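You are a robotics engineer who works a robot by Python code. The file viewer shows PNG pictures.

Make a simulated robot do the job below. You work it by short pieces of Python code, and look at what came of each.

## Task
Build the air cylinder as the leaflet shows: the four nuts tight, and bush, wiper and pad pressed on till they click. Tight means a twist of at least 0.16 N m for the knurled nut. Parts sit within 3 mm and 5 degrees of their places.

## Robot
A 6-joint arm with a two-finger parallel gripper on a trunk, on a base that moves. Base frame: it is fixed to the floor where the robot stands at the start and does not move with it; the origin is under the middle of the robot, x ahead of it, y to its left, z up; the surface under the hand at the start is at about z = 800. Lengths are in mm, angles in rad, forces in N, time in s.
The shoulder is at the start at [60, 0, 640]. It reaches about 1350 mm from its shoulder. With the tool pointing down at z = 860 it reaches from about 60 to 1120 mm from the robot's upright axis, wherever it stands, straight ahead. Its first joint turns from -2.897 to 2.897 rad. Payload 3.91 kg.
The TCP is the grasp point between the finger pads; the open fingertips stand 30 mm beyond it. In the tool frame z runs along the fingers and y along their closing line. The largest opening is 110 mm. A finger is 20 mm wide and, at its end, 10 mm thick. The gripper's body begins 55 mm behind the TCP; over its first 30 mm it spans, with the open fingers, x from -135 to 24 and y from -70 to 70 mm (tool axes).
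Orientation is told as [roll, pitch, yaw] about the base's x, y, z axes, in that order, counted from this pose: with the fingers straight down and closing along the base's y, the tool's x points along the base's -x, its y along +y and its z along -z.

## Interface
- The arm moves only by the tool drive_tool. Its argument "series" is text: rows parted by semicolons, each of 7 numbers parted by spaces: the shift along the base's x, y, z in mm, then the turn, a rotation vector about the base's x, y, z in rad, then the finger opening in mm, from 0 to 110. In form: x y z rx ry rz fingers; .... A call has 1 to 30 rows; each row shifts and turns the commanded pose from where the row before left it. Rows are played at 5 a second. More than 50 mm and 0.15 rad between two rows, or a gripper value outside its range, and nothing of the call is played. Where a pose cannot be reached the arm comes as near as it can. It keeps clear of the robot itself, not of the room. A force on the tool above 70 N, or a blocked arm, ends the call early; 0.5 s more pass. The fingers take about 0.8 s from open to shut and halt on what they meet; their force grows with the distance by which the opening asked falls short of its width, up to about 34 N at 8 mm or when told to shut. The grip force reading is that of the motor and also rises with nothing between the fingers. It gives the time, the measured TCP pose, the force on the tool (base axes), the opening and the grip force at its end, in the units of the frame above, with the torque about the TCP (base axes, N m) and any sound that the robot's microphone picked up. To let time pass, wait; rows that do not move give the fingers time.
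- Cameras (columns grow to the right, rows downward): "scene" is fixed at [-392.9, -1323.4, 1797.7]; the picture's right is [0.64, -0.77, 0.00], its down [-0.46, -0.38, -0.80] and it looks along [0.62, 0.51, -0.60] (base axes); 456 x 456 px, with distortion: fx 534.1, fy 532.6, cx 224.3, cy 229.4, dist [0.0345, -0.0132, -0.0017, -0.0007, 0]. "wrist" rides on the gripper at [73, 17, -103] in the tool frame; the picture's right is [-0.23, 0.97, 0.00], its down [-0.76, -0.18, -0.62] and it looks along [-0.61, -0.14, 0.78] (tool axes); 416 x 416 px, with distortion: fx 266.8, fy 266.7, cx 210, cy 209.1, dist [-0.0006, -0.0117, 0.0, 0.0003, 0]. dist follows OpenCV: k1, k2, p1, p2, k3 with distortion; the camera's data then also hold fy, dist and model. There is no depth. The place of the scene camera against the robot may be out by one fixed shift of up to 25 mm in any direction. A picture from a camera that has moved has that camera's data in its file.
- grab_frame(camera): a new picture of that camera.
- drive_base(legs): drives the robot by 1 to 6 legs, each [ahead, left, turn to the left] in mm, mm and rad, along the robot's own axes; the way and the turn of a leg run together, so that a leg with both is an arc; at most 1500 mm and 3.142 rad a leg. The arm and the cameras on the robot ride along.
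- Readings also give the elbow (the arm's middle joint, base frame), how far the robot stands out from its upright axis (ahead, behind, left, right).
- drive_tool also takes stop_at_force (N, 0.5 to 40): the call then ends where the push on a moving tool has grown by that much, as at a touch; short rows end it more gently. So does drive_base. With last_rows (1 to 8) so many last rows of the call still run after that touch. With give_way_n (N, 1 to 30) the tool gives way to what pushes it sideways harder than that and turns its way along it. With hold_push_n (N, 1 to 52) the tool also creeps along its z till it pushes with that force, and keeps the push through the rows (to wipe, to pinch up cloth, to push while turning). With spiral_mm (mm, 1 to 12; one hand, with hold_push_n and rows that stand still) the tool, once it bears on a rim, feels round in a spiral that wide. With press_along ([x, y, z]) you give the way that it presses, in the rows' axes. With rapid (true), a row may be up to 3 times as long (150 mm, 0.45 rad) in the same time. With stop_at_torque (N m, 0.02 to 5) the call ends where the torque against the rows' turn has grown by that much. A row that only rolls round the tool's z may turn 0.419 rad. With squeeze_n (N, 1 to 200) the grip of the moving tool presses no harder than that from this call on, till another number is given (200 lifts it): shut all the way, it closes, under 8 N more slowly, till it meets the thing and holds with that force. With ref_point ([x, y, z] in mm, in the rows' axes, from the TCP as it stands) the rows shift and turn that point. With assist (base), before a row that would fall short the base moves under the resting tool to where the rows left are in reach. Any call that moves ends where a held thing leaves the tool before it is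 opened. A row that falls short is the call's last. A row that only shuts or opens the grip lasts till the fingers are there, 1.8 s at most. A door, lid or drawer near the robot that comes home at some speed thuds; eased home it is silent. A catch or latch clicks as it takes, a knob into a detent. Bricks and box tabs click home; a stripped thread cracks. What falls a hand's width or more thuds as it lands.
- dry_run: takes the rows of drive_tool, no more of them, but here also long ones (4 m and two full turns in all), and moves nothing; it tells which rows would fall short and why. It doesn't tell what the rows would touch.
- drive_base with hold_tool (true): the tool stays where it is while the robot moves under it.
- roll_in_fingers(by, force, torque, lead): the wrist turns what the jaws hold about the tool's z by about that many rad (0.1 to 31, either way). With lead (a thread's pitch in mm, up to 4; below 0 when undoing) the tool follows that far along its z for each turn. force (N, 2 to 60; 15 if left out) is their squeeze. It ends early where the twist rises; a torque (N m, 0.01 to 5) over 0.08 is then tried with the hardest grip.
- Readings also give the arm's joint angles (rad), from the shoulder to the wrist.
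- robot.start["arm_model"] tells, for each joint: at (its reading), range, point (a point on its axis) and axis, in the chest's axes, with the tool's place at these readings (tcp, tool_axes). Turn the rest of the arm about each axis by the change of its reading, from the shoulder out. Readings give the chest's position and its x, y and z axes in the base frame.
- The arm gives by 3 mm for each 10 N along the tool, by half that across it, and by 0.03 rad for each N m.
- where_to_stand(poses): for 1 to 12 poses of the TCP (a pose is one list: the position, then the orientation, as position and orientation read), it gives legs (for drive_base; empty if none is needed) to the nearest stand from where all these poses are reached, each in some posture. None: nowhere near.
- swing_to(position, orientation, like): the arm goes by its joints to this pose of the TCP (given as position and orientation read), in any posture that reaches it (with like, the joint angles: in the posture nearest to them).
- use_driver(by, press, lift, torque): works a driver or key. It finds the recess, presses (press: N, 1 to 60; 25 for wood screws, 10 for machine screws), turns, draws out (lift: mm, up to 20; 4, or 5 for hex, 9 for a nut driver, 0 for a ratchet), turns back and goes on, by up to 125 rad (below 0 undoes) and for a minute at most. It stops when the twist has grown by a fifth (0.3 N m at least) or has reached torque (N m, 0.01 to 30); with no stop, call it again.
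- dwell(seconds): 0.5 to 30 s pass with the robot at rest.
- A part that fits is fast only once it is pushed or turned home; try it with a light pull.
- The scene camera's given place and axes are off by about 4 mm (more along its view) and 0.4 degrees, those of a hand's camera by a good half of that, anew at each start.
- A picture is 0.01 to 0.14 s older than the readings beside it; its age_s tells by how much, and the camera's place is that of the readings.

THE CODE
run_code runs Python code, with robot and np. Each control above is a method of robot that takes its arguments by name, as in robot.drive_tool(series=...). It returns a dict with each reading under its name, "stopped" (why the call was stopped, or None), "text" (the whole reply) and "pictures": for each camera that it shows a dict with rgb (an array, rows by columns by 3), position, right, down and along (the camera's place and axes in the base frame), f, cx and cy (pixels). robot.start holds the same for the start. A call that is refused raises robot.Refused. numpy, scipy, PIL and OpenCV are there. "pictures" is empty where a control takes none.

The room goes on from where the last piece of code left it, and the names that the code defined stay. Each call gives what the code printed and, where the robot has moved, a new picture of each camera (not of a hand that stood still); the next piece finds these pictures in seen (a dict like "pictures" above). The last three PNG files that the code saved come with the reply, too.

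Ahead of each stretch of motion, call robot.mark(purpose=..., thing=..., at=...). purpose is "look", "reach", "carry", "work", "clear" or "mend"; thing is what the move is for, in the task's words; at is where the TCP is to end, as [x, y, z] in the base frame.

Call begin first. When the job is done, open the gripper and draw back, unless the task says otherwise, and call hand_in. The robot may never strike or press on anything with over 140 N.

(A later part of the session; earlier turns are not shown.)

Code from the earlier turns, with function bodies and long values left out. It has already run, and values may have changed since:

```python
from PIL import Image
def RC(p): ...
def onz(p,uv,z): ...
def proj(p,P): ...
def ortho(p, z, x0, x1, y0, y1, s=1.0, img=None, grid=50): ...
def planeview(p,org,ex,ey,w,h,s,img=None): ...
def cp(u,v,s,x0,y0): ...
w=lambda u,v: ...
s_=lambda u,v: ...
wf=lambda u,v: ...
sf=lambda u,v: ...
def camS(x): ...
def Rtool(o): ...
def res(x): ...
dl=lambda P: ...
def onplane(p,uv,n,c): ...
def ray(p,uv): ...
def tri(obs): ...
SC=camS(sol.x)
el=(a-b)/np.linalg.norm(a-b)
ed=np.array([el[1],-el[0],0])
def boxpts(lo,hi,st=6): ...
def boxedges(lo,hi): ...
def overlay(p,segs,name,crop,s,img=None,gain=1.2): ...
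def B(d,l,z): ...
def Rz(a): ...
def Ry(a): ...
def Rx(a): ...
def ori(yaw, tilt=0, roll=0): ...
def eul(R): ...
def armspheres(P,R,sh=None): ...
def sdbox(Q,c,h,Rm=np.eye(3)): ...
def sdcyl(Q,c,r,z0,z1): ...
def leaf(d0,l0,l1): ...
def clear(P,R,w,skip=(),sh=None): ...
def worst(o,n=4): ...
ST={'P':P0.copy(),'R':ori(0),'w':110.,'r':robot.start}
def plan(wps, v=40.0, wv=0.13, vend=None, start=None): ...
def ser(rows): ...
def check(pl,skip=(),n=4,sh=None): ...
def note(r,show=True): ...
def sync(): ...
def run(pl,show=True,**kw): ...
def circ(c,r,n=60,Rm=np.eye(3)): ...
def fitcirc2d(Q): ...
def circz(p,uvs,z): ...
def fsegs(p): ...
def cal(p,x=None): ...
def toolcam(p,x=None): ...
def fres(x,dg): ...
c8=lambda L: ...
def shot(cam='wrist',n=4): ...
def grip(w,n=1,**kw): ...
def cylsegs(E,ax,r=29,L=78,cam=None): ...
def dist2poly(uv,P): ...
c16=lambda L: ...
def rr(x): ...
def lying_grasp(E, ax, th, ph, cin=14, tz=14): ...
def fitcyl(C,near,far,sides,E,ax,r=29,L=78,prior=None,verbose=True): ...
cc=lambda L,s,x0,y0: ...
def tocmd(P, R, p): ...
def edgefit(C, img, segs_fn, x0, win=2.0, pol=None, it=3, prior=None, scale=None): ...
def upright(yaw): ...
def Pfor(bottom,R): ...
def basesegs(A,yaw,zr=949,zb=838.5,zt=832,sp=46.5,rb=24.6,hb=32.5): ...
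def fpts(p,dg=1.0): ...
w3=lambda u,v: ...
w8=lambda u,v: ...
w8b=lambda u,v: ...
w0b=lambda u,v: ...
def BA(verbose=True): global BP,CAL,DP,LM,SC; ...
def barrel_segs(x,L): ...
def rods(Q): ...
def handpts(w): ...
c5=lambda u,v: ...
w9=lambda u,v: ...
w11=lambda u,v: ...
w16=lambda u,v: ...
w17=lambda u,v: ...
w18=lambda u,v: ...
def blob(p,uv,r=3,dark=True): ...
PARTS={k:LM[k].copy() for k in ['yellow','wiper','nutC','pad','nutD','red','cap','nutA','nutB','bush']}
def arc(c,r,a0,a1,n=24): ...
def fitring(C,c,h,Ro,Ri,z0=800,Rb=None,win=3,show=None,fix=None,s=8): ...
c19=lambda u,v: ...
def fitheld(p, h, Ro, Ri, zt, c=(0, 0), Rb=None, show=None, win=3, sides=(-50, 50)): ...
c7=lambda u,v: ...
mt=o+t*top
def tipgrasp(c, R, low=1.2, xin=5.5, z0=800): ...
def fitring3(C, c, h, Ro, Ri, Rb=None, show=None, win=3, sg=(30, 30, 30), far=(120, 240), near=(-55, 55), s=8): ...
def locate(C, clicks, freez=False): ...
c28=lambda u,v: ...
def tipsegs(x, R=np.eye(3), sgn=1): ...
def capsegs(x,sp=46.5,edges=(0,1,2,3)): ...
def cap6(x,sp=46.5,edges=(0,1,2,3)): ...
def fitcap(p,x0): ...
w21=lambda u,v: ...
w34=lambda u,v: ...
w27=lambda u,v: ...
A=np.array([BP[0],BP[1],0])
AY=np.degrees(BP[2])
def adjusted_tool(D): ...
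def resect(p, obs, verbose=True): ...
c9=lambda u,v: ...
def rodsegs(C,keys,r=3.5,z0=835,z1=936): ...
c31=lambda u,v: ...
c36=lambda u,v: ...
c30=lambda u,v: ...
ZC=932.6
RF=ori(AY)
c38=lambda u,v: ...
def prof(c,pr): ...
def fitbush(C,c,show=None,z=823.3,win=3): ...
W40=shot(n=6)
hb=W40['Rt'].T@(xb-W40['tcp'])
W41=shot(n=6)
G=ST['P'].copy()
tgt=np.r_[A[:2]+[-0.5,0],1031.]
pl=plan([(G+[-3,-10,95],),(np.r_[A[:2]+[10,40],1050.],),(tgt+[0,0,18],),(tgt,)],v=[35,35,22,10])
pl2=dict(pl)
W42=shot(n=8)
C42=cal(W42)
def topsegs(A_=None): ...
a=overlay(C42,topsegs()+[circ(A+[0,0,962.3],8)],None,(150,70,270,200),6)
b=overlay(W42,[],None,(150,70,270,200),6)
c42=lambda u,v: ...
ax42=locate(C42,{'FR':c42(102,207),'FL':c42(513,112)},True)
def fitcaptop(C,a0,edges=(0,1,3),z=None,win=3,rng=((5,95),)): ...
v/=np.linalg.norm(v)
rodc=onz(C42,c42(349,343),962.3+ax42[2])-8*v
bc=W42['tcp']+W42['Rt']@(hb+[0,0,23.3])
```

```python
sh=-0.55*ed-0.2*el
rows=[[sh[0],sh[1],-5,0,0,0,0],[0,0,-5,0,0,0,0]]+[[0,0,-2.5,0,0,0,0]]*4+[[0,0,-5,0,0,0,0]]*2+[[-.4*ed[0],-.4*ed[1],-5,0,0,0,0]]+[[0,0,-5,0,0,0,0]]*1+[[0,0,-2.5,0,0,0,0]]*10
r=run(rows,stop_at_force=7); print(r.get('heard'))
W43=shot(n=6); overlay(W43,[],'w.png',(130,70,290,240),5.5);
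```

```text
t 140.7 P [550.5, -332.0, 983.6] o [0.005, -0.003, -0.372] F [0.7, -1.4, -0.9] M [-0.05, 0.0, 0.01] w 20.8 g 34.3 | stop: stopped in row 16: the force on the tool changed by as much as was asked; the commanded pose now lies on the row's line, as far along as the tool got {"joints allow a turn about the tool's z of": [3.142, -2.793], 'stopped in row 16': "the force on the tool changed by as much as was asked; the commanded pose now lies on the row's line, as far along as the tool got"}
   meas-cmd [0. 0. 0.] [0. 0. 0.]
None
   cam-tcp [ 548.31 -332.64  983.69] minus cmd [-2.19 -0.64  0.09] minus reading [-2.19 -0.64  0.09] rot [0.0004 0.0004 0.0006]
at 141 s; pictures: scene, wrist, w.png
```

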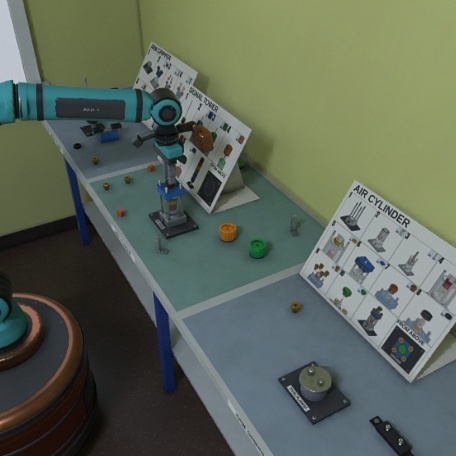

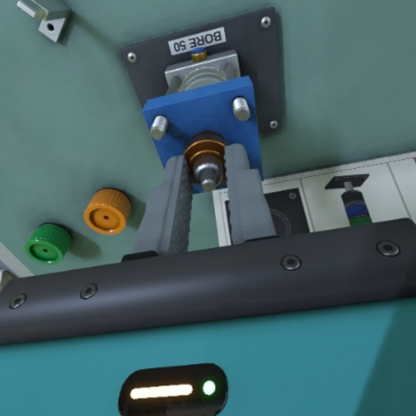

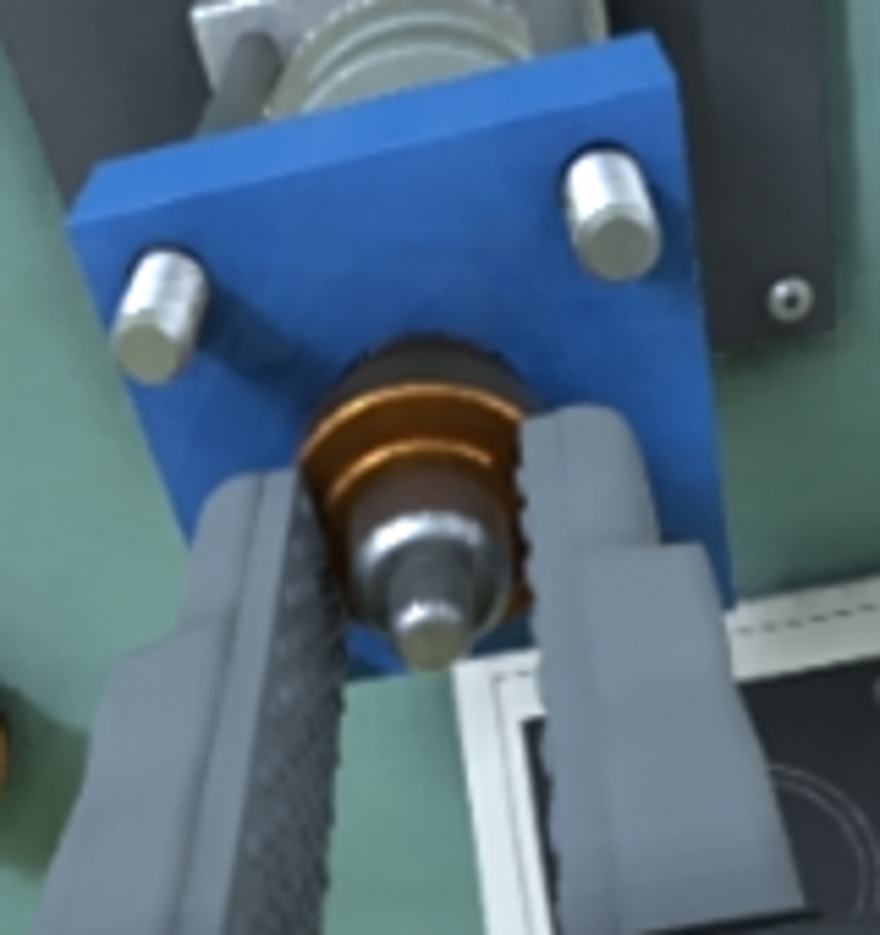

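```python
C43=cal(W43); c43=lambda u,v:cp(u,v,5.5,130,70)
ax43=locate(C43,{'FR':c43(146,355),'FL':c43(617,249)},True)
xc=fitcaptop(C43,ax43,edges=(0,1,3),z=ZC+ax43[2])
xb=fitbush(C43,W43['tcp']+W43['Rt']@hb,z=(W43['tcp']+W43['Rt']@hb)[2],win=1.5)
bc=W43['tcp']+W43['Rt']@(hb+[0,0,23.3]); print(bc,'to cap',dl(xc[:3]-bc),'to axis',dl(np.r_[ax43[:2],0]-bc))
a=overlay(C43,[circ(xc[:3],12.2),{'c':(0,255,255),'p':circ(bc,12)}],None,(175,120,240,175),11,gain=1.8);b=overlay(C43,[],None,(175,120,240,175),11,gain=1.8);Image.fromarray(np.hstack([a,b])).save('w.png')
```

```text
axis [ 548.55 -332.6     0.46] off [-1.16  0.25] res [ 0.  -0.1 -0.   0.1]
cap [ 548.58 -332.33  932.62   -0.37] 33 0.08
bush [ 548.19 -332.55  956.2 ] 43 0.21286216050325912
[ 548.79819172 -332.20493358  932.87024396] to cap [-0.1573893  -0.19337534 -0.25025546] to axis [  -0.08408818   -0.46360656 -932.87024396]
at 141 s; pictures: w.png
```

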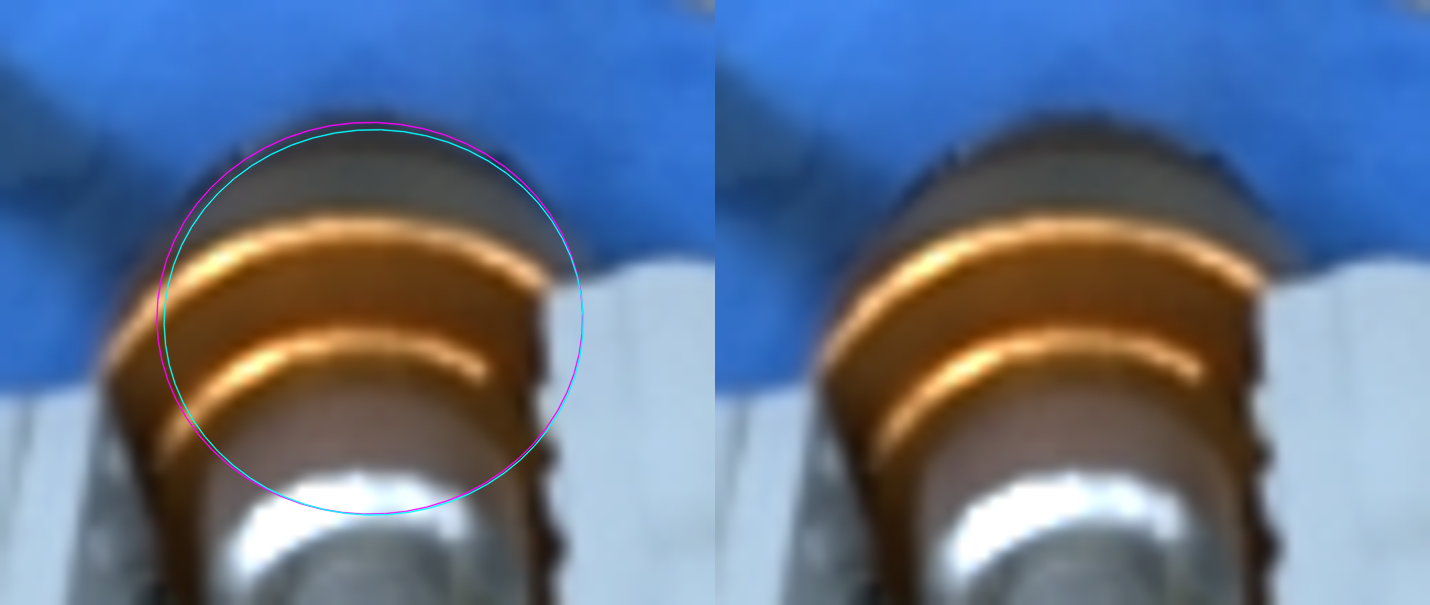

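```python
robot.mark(purpose='work',thing='bush',at=[A[0],A[1],969.])
r=run([[0,0,0,0,0,0,0]]*5,hold_push_n=30,spiral_mm=1.5); print(r['text']); sync()
W44=shot(n=6); overlay(W44,[],'w.png',(130,70,290,240),5.5);
```

```text
t 143.6 P [550.0, -332.9, 973.6] o [-0.005, -0.003, -0.372] F [-1.3, 0.0, 2.6] M [0.06, 0.03, -0.01] w 20.8 g 34.1 | stop: stopped in row 5: it sank and bears again, or is held from two sides; the commanded pose is now the measured one {'mean force': [0.36, -0.78, 5.81], "joints allow a turn about the tool's z of": [3.142, -2.793], 'the tool went since the first touch': [0.9, -0.2, -0.9], 'heard': 'snap', 'stopped in row 5': 'it sank and bears again, or is held from two sides; the commanded pose is now the measured one'}
   meas-cmd [0. 0. 0.] [0. 0. 0.]
t: 143.6
position: [550.0, -332.9, 973.6]
orientation: [-0.005, -0.003, -0.372]
force: [-1.3, 0.0, 2.6]
mean force: [0.36, -0.78, 5.81]
moment: [0.06, 0.03, -0.01]
gripper_width: 20.8
grasp_force: 34.1
joint angles: [0.597, -0.007, 0.0, 1.758, -0.002, 1.386, -0.223]
elbow: [95.3, -26.0, 1232.3]
joints allow a turn about the tool's z of: [3.142, -2.793]
the tool went since the first touch: [0.9, -0.2, -0.9]
robot x, y, heading: [-3.1, 0.1, -0.001]
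stands out: [691.0, 305.0, 305.0, 415.0]
chest position: [60.8, -0.2, 639.2]
chest axes: [[1.0, 0.0, -0.0025], [0.0, 1.0, 0.0011], [0.0025, -0.0011, 1.0]]
heard: snap
stopped in row 5: it sank and bears again, or is held from two sides; the commanded pose is now the measured one
   cam-tcp [ 549.87 -333.97  971.45] minus cmd [-0.13 -1.07 -2.15] minus reading [-0.13 -1.07 -2.15] rot [ 0.0025  0.0025 -0.0006]
at 144 s; pictures: scene, wrist, w.png
```

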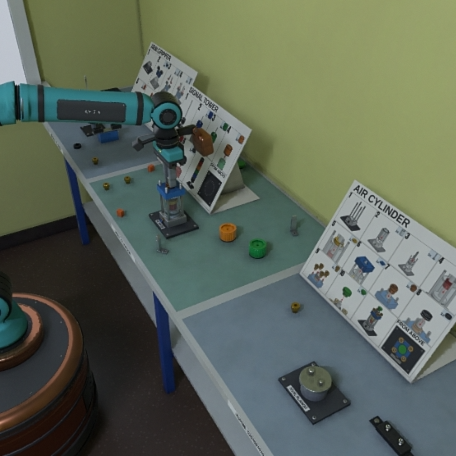

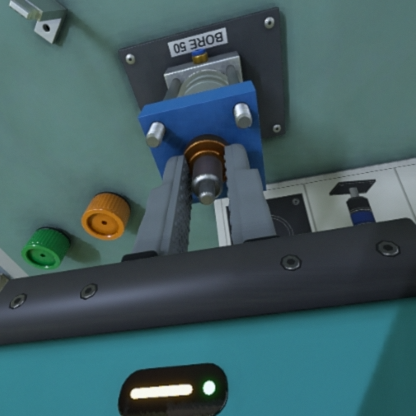

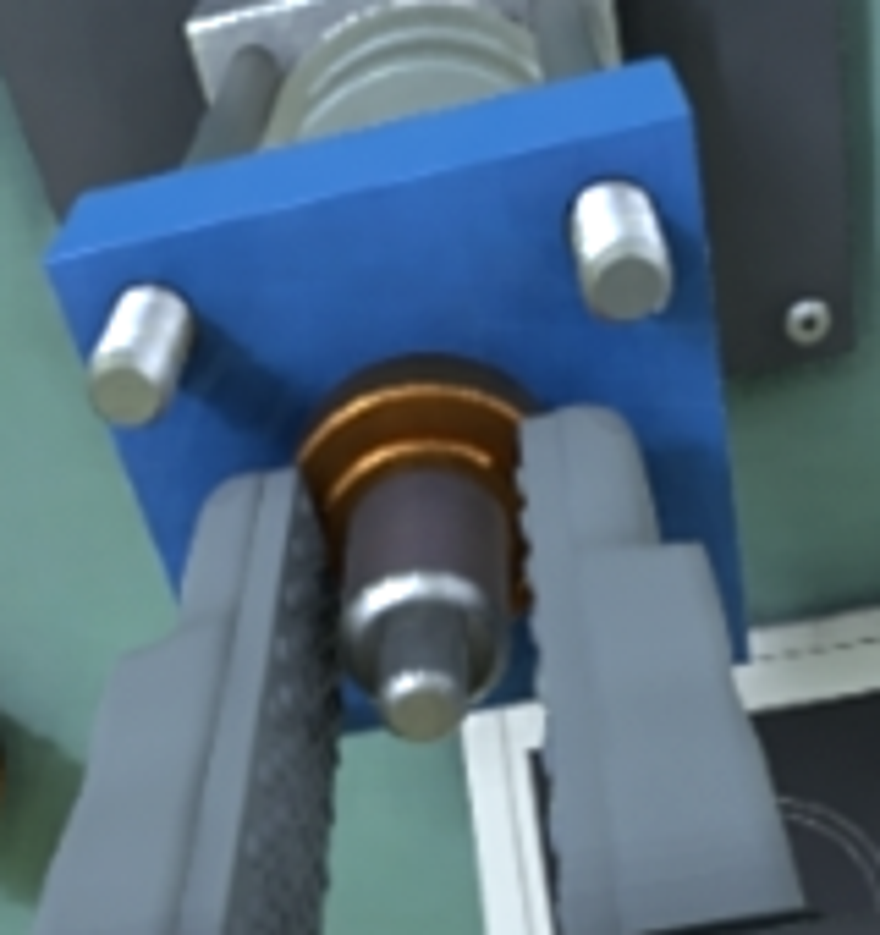

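```python
r=run([[0,0,1.25,0,0,0,0]]*2+[[0,0,0,0,0,0,0]]*3,stop_at_force=6)
W45=shot(n=6)
r=run([[0,0,-1.5,0,0,0,0]]*4,stop_at_force=8)
W46=shot(n=6)
Image.fromarray(np.hstack([overlay(p,[],None,(130,50,280,220),3.4) for p in (W44,W45,W46)])).save('w.png')
for p in (W44,W45,W46):
    C=cal(p); x=fitcaptop(C,A,z=ZC,win=4); print('cap in tool',p['Rt'].T@(x[:3]-p['tcp']))
```

```text
t 144.8 P [549.2, -333.1, 974.3] o [-0.003, -0.003, -0.372] F [-0.3, 0.2, -2.4] M [-0.01, -0.01, 0.0] w 20.8 g 33.9 | stop: None {'mean force': [0.29, -0.29, -2.62], "joints allow a turn about the tool's z of": [3.142, -2.793]}
   meas-cmd [-0.8 -0.2 -1.8] [ 0.0019 -0.0007  0.    ]
   cam-tcp [ 550.24 -333.42  974.26] minus cmd [ 0.24 -0.52 -1.84] minus reading [ 1.04 -0.32 -0.04] rot [-0.0005 -0.0004 -0.0012]
t 146.4 P [549.9, -332.3, 973.7] o [-0.003, -0.002, -0.372] F [-1.1, 0.2, 2.2] M [0.04, 0.02, 0.0] w 20.8 g 34.2 | stop: stopped in row 4: the force on the tool changed by as much as was asked; the commanded pose now lies on the row's line, as far along as the tool got {"joints allow a turn about the tool's z of": [3.142, -2.793], 'stopped in row 4': "the force on the tool changed by as much as was asked; the commanded pose now lies on the row's line, as far along as the tool got"}
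   meas-cmd [0. 0. 0.] [0. 0. 0.]
   cam-tcp [ 550.19 -333.95  972.59] minus cmd [ 0.29 -1.65 -1.11] minus reading [ 0.29 -1.65 -1.11] rot [-0.0019  0.0014  0.0001]
cap [ 549.99 -334.03  931.32   -0.38] 33 0.1
cap in tool [-0.14216355  0.13377422 40.13331385]
cap [ 550.46 -333.63  934.12   -0.38] 33 0.11
cap in tool [-0.1342311   0.09664492 40.13839187]
cap [ 550.32 -334.11  932.46   -0.37] 34 0.11
cap in tool [-0.12480664  0.10607206 40.13748306]
at 146 s; pictures: scene, wrist, w.png
```

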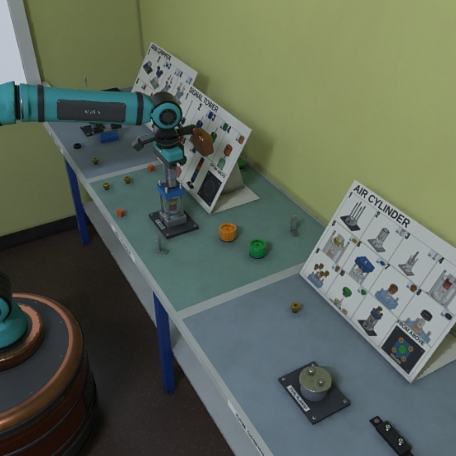

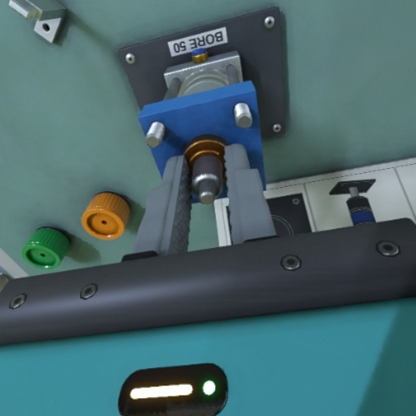

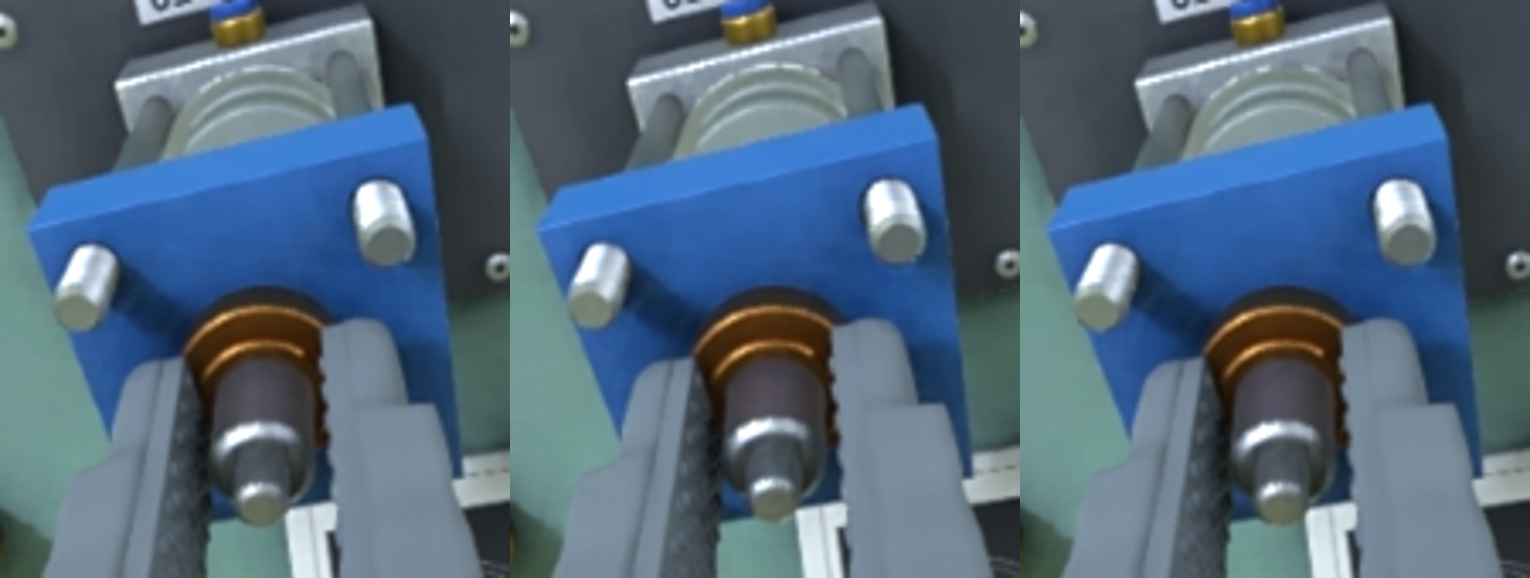

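```python
mt=mt+np.array([8,3,0]); wp=PARTS['wiper']
for y in (AY,AY-45,AY-90): print(round(y),worst(clear(np.r_[wp[:2],832],ori(y),50,skip=('table',)),3))
G=ST['P'].copy()
robot.mark(purpose='clear',thing='bush',at=(G+[0,0,45]).tolist())
r=grip(34)
RV=ori(AY-90)
pl=plan([(G+[0,0,40],RF,34),(G+[10,70,58],ori(AY-10),36),(np.r_[wp[:2]+[-15,-110],955],ori(AY-80),46),(np.r_[wp[:2],880],RV,48)],v=[22,35,46,35],wv=.145)
if check(pl)>4:
    robot.mark(purpose='reach',thing='wiper',at=pl['Q'][-1].tolist())
    r=run(pl); W47=shot(n=8); C47=cal(W47); overlay(C47,[],'w.png',(160,85,255,180),10,gain=2.0)
```

```text
-21 [('minigrip/box', 4.0), ('minigrip/body', 28.0), ('mast/box', 43.1)]
-66 [('minigrip/box', 14.1), ('minigrip/body', 15.3), ('minigrip/fing', 36.2)]
-111 [('minigrip/body', 15.0), ('minigrip/fing', 31.3), ('mast/cam', 51.8)]
t 147.3 P [550.0, -333.6, 972.5] o [-0.002, -0.002, -0.372] F [-0.2, 0.0, 0.8] M [0.03, 0.01, 0.03] w 34.1 g 0.0 | stop: None {'mean force': [-0.58, 0.09, 0.38], "joints allow a turn about the tool's z of": [3.142, -2.793]}
   meas-cmd [ 0.1 -1.3 -1.2] [ 0.0009 -0.0004  0.    ]
20 rows; clear [('assy/fing', 8.6), ('minigrip/fing', 30.0), ('table/fing', 50.0), ('minigrip/body', 56.6)]
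t 152.9 P [674.8, 296.6, 878.4] o [-0.008, -0.006, -1.941] F [-0.1, 0.4, -0.2] M [0.0, -0.01, -0.01] w 47.0 g 0.1 | stop: None {"joints allow a turn about the tool's z of": [0.524, -5.411]}
   meas-cmd [ 0.45 -0.91 -1.6 ] [-0.0027  0.0096  0.0027]
   cam-tcp [673.89 295.83 878.37] minus cmd [-0.46 -1.68 -1.63] minus reading [-0.91 -0.77 -0.03] rot [-0.0007  0.0076  0.0021]
at 153 s; pictures: scene, wrist, w.png
```

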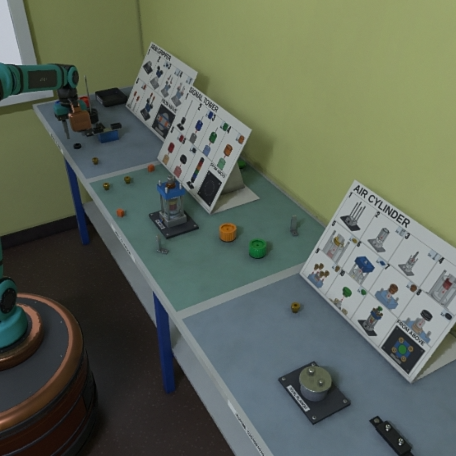

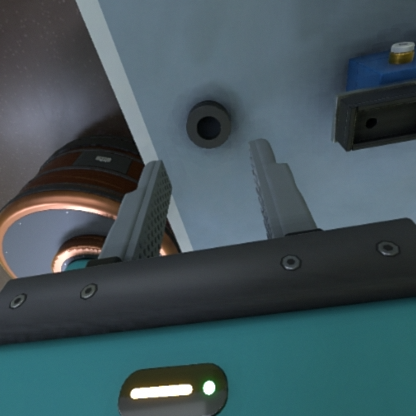

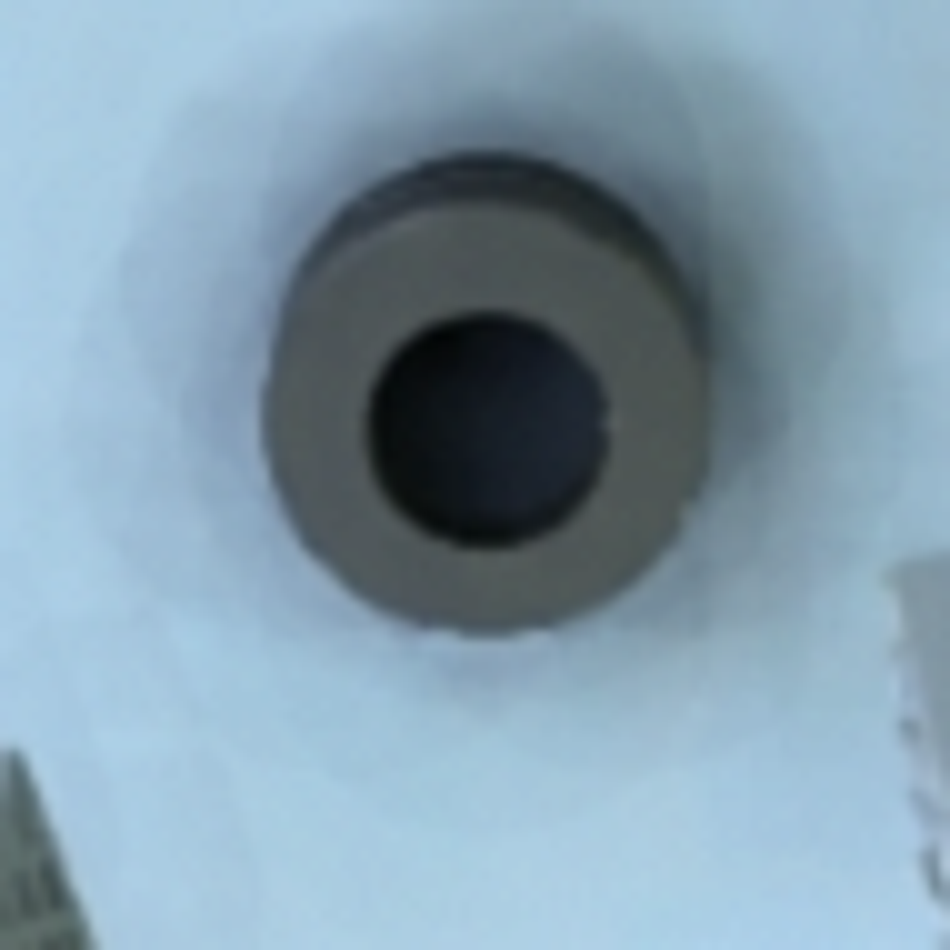

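```python
xw=fitring(C47,onz(C47,cp(488,428,10,160,85),810),10,15.5,8.4,show='w2.png')
print('minigrip top',tri([(C47,np.array([346.,151.])),(SC,cp(487,548,7,25,55))]))
Pg=np.r_[xw[:2],832.]; Pc,Rc=tocmd(Pg,RV,W47)
robot.mark(purpose='reach',thing='wiper',at=Pg.tolist())
r=run(plan([(Pc+[0,0,0.5],Rc,44)],v=16))
W48=shot(n=6); x2=fitring3(cal(W48),np.r_[xw[:2],800+xw[2]],xw[2],xw[3],xw[4],show='w.png',sg=(9,9,1.5)); print('in tool',W48['Rt'].T@(x2-W48['tcp']))
```

```text
ring [677.53 301.75  10.53  14.82   8.04] 73 0.09
minigrip top (array([739.57879477, 263.01936893, 848.33014977]), [array([-4.71068444, -0.14046928]), array([ 0.49655032, -0.33910794])])
t 154.2 P [678.8, 303.7, 833.9] o [0.006, -0.005, -1.941] F [0.2, -0.2, 0.6] M [0.02, -0.02, -0.04] w 44.5 g 0.0 | stop: None {"joints allow a turn about the tool's z of": [0.524, -5.411]}
   meas-cmd [ 0.81  0.27 -0.23] [-0.0075  0.0038  0.0048]
   cam-tcp [677.39 302.32 832.54] minus cmd [-0.6  -1.11 -1.59] minus reading [-1.41 -1.38 -1.36] rot [-0.0039  0.0016  0.0056]
ring3 [677.25 301.72 809.23] 71 0.09
in tool [-0.58957283 -0.06504908 23.31661417]
at 154 s; pictures: scene, wrist, w2.png, w.png
```

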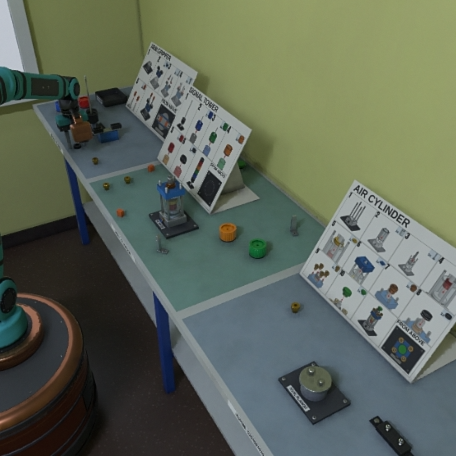

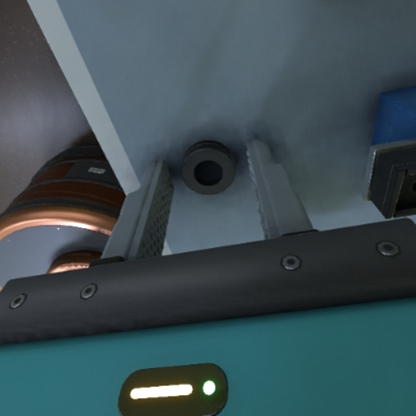

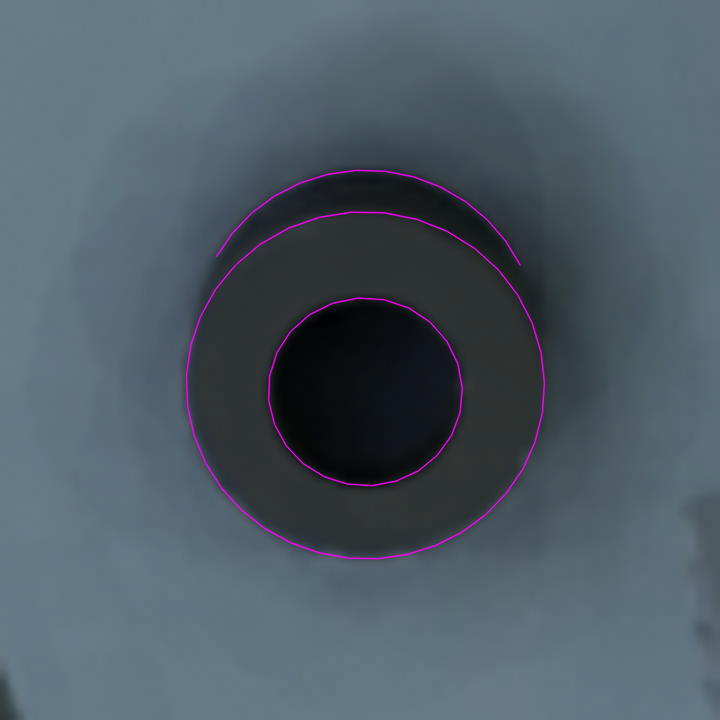

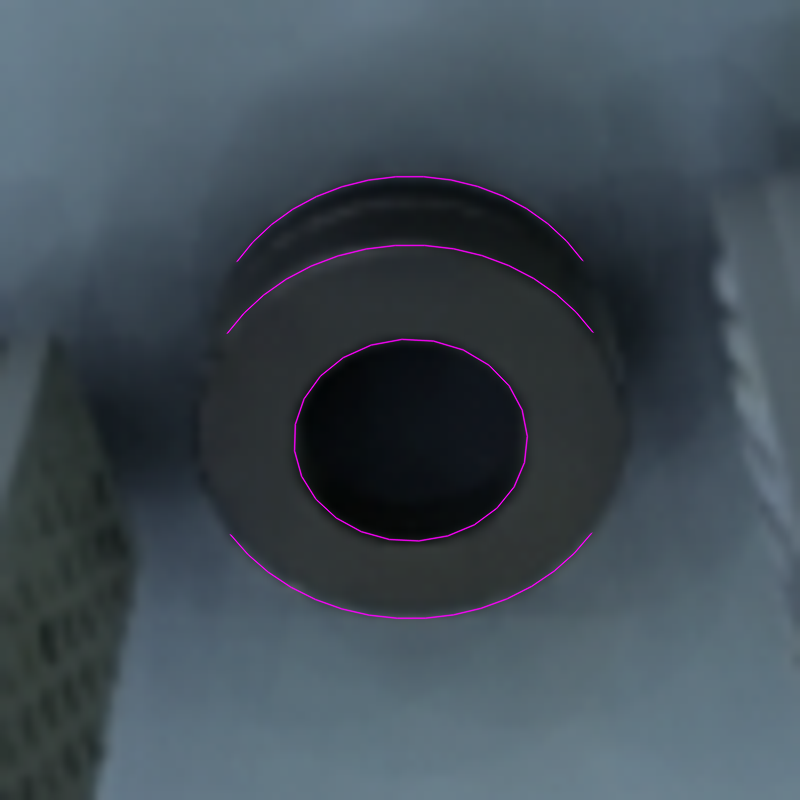

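```python
r=grip(0)
W49=shot(n=6)
G=ST['P'].copy(); tgt=np.r_[A[:2],1015.]
pl=plan([(G+[-2,-3,35],),(np.array([620,100,965.]),),(np.r_[A[:2]+[12,60],1034.],),(tgt+[0,0,18],),(tgt,)],v=[18,40,44,28,10])
pl2=dict(pl);pl2['W']=pl['W']*0+29
if 27<r['gripper_width']<31 and check(pl2,skip=('table',))>10:
    robot.mark(purpose='carry',thing='wiper',at=tgt.tolist())
    r=run(pl); W50=shot(n=8); C50=cal(W50)
    c0=W50['tcp']+W50['Rt']@np.array([-.6,0,23.3]); x50=fitring3(C50,c0,10.3,14.85,8.05,show='w2.png',sg=(9,9,.7)); hw=W50['Rt'].T@(x50-W50['tcp']); print('in tool',hw)
    a=overlay(C50,topsegs()+[circ(A+[0,0,962.3],8)],None,(150,70,270,200),6);b=overlay(W50,[],None,(150,70,270,200),6);Image.fromarray(np.hstack([a,b])).save('w.png')
```

```text
t 154.8 P [678.8, 303.9, 833.6] o [0.006, -0.003, -1.945] F [0.2, 0.4, 0.8] M [0.01, 0.02, 0.02] w 29.3 g 34.1 | stop: None {'mean force': [0.19, -0.33, 0.29], "joints allow a turn about the tool's z of": [0.524, -5.411]}
   meas-cmd [ 0.81  0.47 -0.53] [-0.0056  0.0031  0.0008]
   cam-tcp [676.43 301.14 833.5 ] minus cmd [-1.56 -2.29 -0.64] minus reading [-2.37 -2.76 -0.1 ] rot [-0.0042  0.0047  0.0018]
23 rows; clear [('assy/fing', 11.8), ('minigrip/body', 22.0), ('minigrip/fing', 40.7), ('mast/cam', 54.7)]
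t 160.7 P [550.5, -334.0, 1014.6] o [0.006, -0.002, -1.942] F [-0.7, 0.9, -0.1] M [-0.01, 0.02, 0.0] w 29.3 g 33.6 | stop: None {"joints allow a turn about the tool's z of": [1.571, -4.363]}
   meas-cmd [ 0.8  -1.14 -0.4 ] [-0.0047  0.0027  0.0038]
   cam-tcp [ 549.41 -334.6  1012.64] minus cmd [-0.29 -1.74 -2.36] minus reading [-1.09 -0.6  -1.96] rot [-0.0027  0.0033  0.004 ]
ring3 [ 549.15 -335.55  988.75] 63 0.21
in tool [-0.96837893 -0.01428679 23.89440855]
at 161 s; pictures: scene, wrist, w2.png, w.png
```

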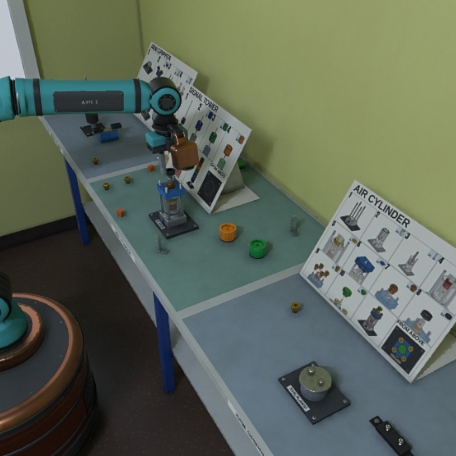

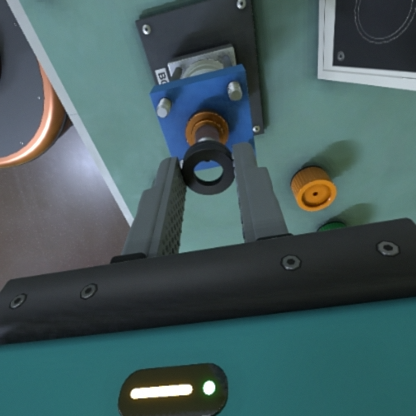

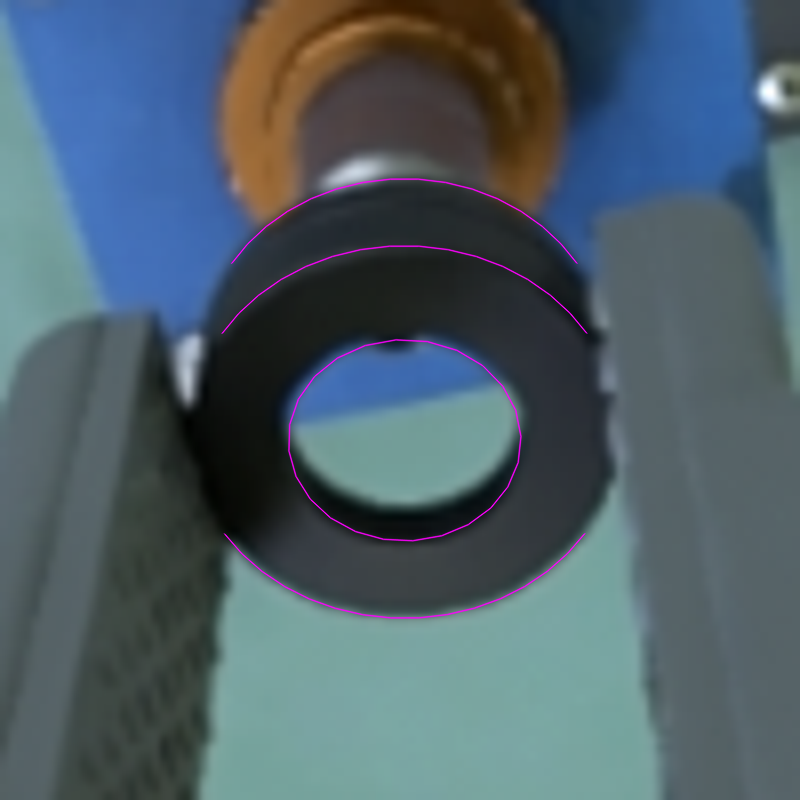

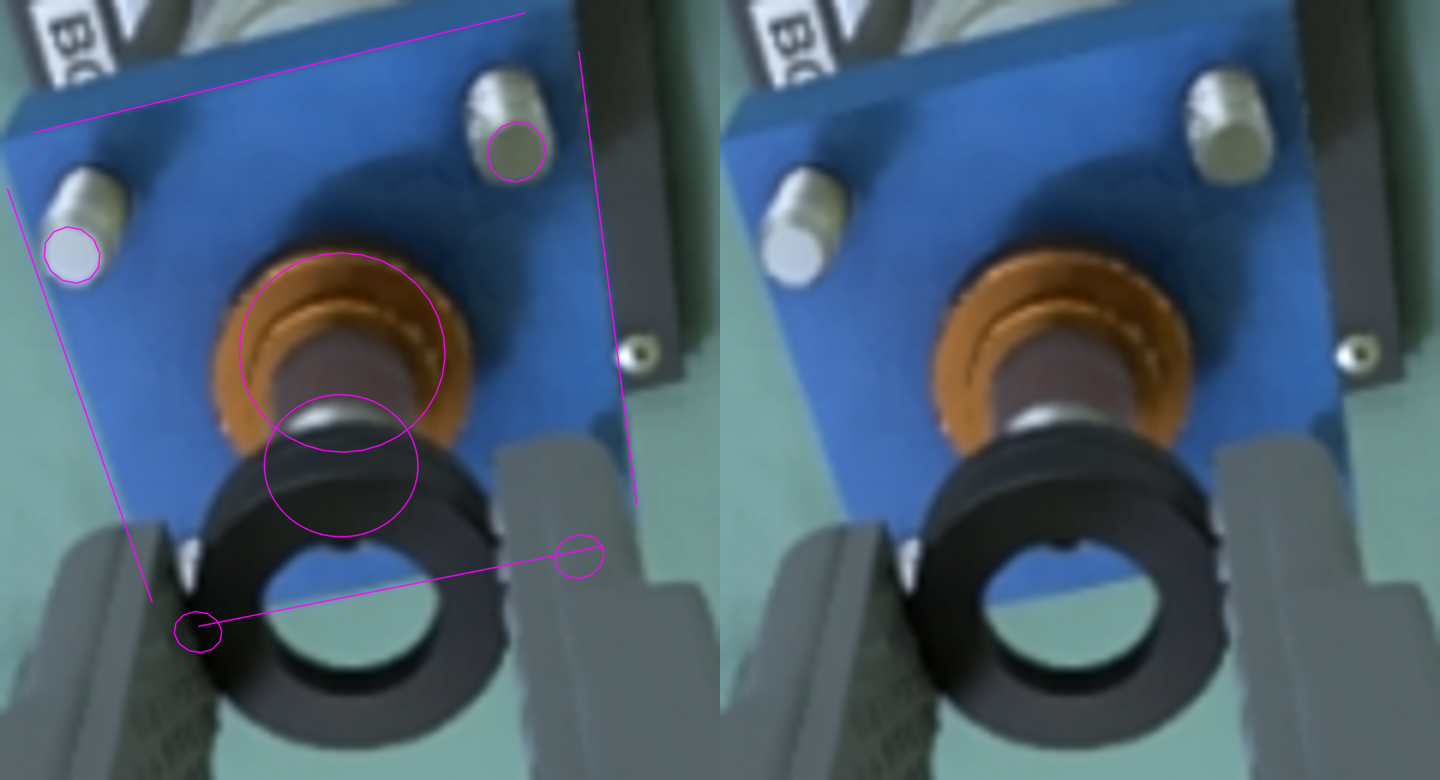

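```python
c50=lambda u,v:cp(u,v,6,150,70)
ax50=locate(C50,{'FL':c50(72,257),'BL':c50(515,153)},True)
sh=np.r_[ax50[:2]-x50[:2],0]-0.15*el; print(sh)
rows=[[sh[0]/2,sh[1]/2,-3,0,0,0,0]]*2+[[0,0,-4,0,0,0,0]]*2+[[0,0,-2.5,0,0,0,0]]*12
r=run(rows,stop_at_force=7); print(r.get('heard'))
W51=shot(n=6); overlay(W51,[],'w.png',(130,70,290,240),5.5,gain=1.5);
C=cal(W51); x=fitcaptop(C,A,z=ZC,win=4,edges=(0,1,2)); print('cap in tool',W51['Rt'].T@(x[:3]-W51['tcp']))
```

```text
axis [ 549.53 -332.96   -0.19] off [-0.18 -0.1 ] res [-0.  -0.1  0.   0.1]
[0.32017304 2.44834917 0.        ]
t 163.1 P [552.0, -331.5, 993.1] o [0.006, -0.002, -1.942] F [-0.1, 0.2, 0.1] M [0.0, 0.04, 0.0] w 29.3 g 33.8 | stop: stopped in row 9: the force on the tool changed by as much as was asked; the commanded pose now lies on the row's line, as far along as the tool got {"joints allow a turn about the tool's z of": [1.571, -4.363], 'stopped in row 9': "the force on the tool changed by as much as was asked; the commanded pose now lies on the row's line, as far along as the tool got"}
   meas-cmd [0. 0. 0.] [0. 0. 0.]
None
   cam-tcp [ 548.83 -331.8   992.48] minus cmd [-3.17 -0.3  -0.62] minus reading [-3.17 -0.3  -0.62] rot [ 0.0015  0.0007 -0.0009]
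cap [ 548.59 -333.35  931.41   -0.38] 30 0.09
cap in tool [-1.47359781  0.05531834 61.07478565]
at 163 s; pictures: scene, wrist, w.png
```

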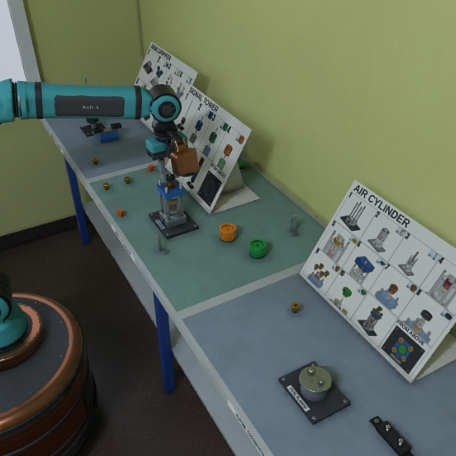

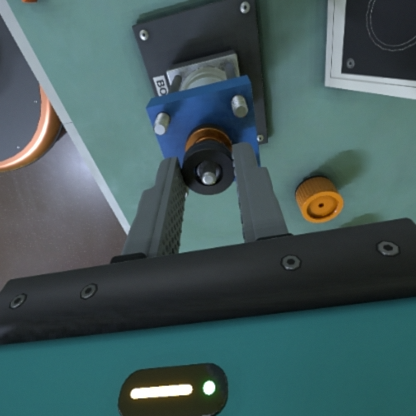

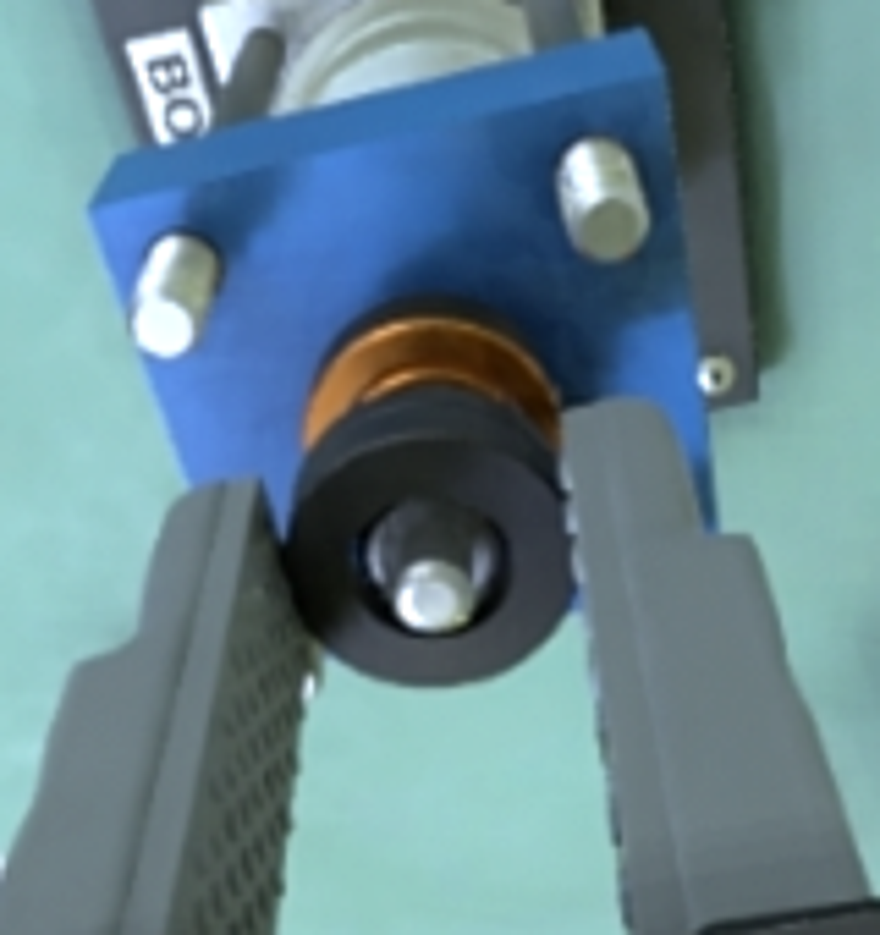

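```python
robot.mark(purpose='work',thing='wiper',at=[A[0],A[1],974.])
r=run([[0,0,0,0,0,0,0]]*5,hold_push_n=28,spiral_mm=1.5); sync()
W52=shot(n=6); overlay(W52,[],'w.png',(130,70,290,240),5.5,gain=1.5);
C=cal(W52); x=fitcaptop(C,A,z=ZC,win=4,edges=(0,1,2)); print('cap in tool',W52['Rt'].T@(x[:3]-W52['tcp']))
```

```text
t 166.2 P [550.3, -331.5, 977.0] o [0.004, -0.003, -1.942] F [-1.8, -0.4, 1.9] M [0.03, 0.0, 0.02] w 29.3 g 33.7 | stop: stopped in row 5: it sank and bears again, or is held from two sides; the commanded pose is now the measured one {'mean force': [-0.13, -0.86, 4.55], "joints allow a turn about the tool's z of": [1.571, -4.363], 'the tool went since the first touch': [0.2, -0.4, -0.7], 'heard': 'snap', 'stopped in row 5': 'it sank and bears again, or is held from two sides; the commanded pose is now the measured one'}
   meas-cmd [0. 0. 0.] [0. 0. 0.]
   cam-tcp [ 550.73 -331.46  975.8 ] minus cmd [ 0.43  0.04 -1.2 ] minus reading [ 0.43  0.04 -1.2 ] rot [ 0.0038  0.0018 -0.0018]
cap [ 550.21 -332.46  931.53   -0.37] 28 0.13
cap in tool [-1.11602495 -0.16114254 44.26789488]
at 166 s; pictures: scene, wrist, w.png
```

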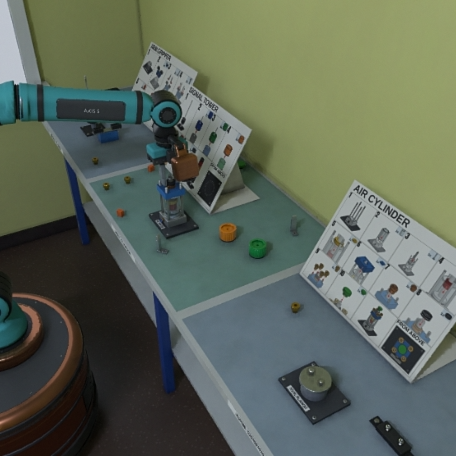

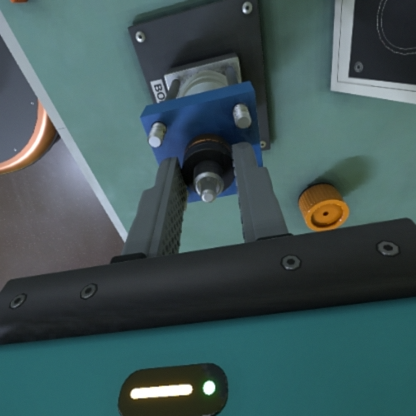

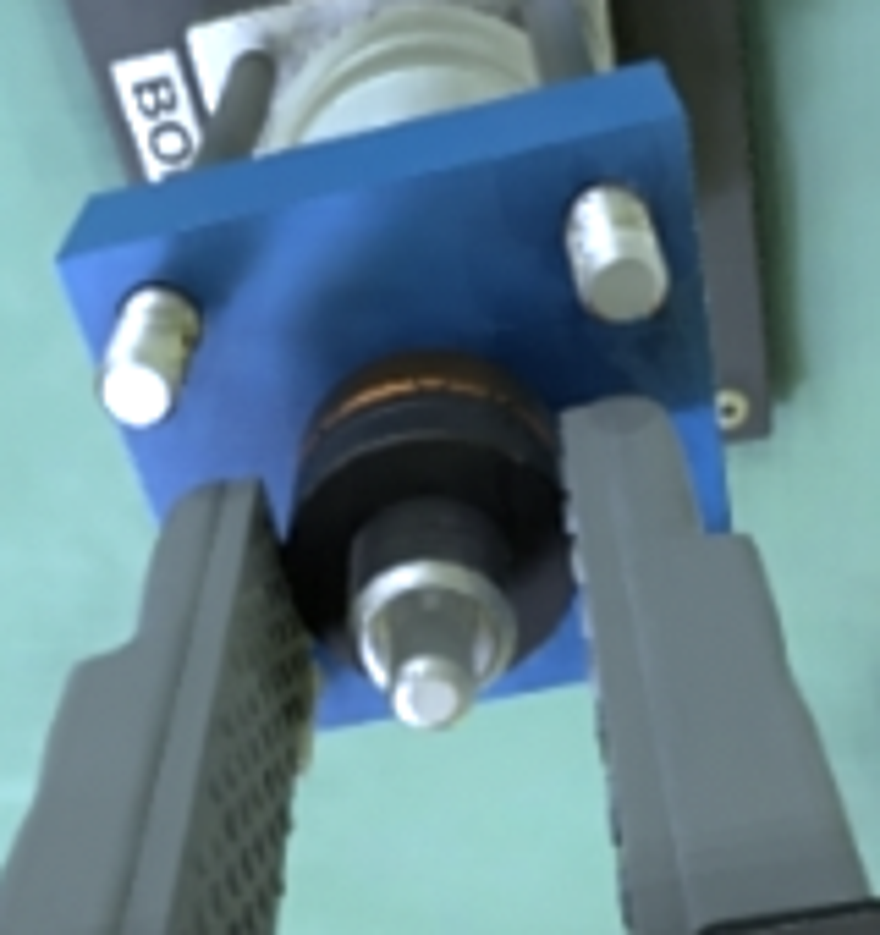

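```python
C52=cal(W52); c52=lambda u,v:cp(u,v,5.5,130,70)
ax52=locate(C52,{'FL':c52(136,397),'BL':c52(629,290)},True); a2=np.r_[ax52[:2],0]
def zat(C,uv,c,r):
    o=np.array(C['position']); v=(o-c)*[1,1,0]; v/=np.linalg.norm(v); P=c+r*v; d=ray(C,uv); t=(P-o)[:2]@d[:2]/(d[:2]@d[:2]); return (o+t*d)[2]
for nm,uv,rr_ in [('flange foot',(432,351),15.2),('flange top',(432,384),15.0),('wiper foot',(432,392),14.85),('wiper top',(432,437),14.85),('wiper lip',(432,497),8.05),('shoulder',(432,560),8)]:
    print(nm,round(zat(C52,c52(*uv),a2,rr_)-ax52[2],1))
r=run([[0,0,1.25,0,0,0,0]]*2+[[0,0,0,0,0,0,0]]*3,stop_at_force=6)
W53=shot(n=6)
r=run([[0,0,-1.5,0,0,0,0]]*7,stop_at_force=18)
W54=shot(n=6)
Image.fromarray(np.hstack([overlay(p,[],None,(135,80,275,210),3.6,gain=1.7) for p in (W52,W53,W54)])).save('w.png')
for p in (W52,W53,W54):
    C=cal(p); x=fitcaptop(C,A,z=ZC,win=4,edges=(0,1,2)); print('cap in tool',p['Rt'].T@(x[:3]-p['tcp']))
```

```text
axis [ 550.55 -332.3     0.98] off [0.85 0.56] res [ 0.1  0.  -0.1 -0. ]
flange foot 933.0
flange top 940.6
wiper foot 942.2
wiper top 952.1
wiper lip 951.1
shoulder 962.9
t 167.3 P [551.8, -331.3, 978.1] o [0.006, -0.002, -1.942] F [0.2, 0.0, -3.1] M [0.01, 0.0, -0.03] w 29.3 g 33.7 | stop: None {'mean force': [-0.84, -0.04, -2.58], "joints allow a turn about the tool's z of": [1.571, -4.363]}
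   meas-cmd [ 1.5  0.2 -1.4] [ 0.0002 -0.0022  0.    ]
   cam-tcp [ 550.05 -332.27  976.99] minus cmd [-0.25 -0.77 -2.51] minus reading [-1.75 -0.97 -1.11] rot [ 0.0021 -0.0008 -0.0008]
t 169.6 P [550.1, -331.9, 977.5] o [0.004, -0.002, -1.942] F [-0.2, 0.5, 1.9] M [-0.02, 0.03, 0.0] w 29.3 g 34.0 | stop: stopped in row 7: the force on the tool changed by as much as was asked; the commanded pose now lies on the row's line, as far along as the tool got {"joints allow a turn about the tool's z of": [1.571, -4.363], 'stopped in row 7': "the force on the tool changed by as much as was asked; the commanded pose now lies on the row's line, as far along as the tool got"}
   meas-cmd [0. 0. 0.] [0. 0. 0.]
   cam-tcp [ 550.29 -331.54  976.06] minus cmd [ 0.19  0.36 -1.44] minus reading [ 0.19  0.36 -1.44] rot [ 0.0007  0.0007 -0.0001]
cap [ 550.21 -332.46  931.53   -0.37] 28 0.13
cap in tool [-1.11602495 -0.16114254 44.26789488]
cap [ 549.66 -333.39  932.53   -0.37] 29 0.1
cap in tool [-1.14846835 -0.1330975  44.46416452]
cap [ 549.84 -332.64  931.76   -0.37] 28 0.12
cap in tool [-1.115798   -0.16005005 44.30519606]
at 170 s; pictures: scene, wrist, w.png
```

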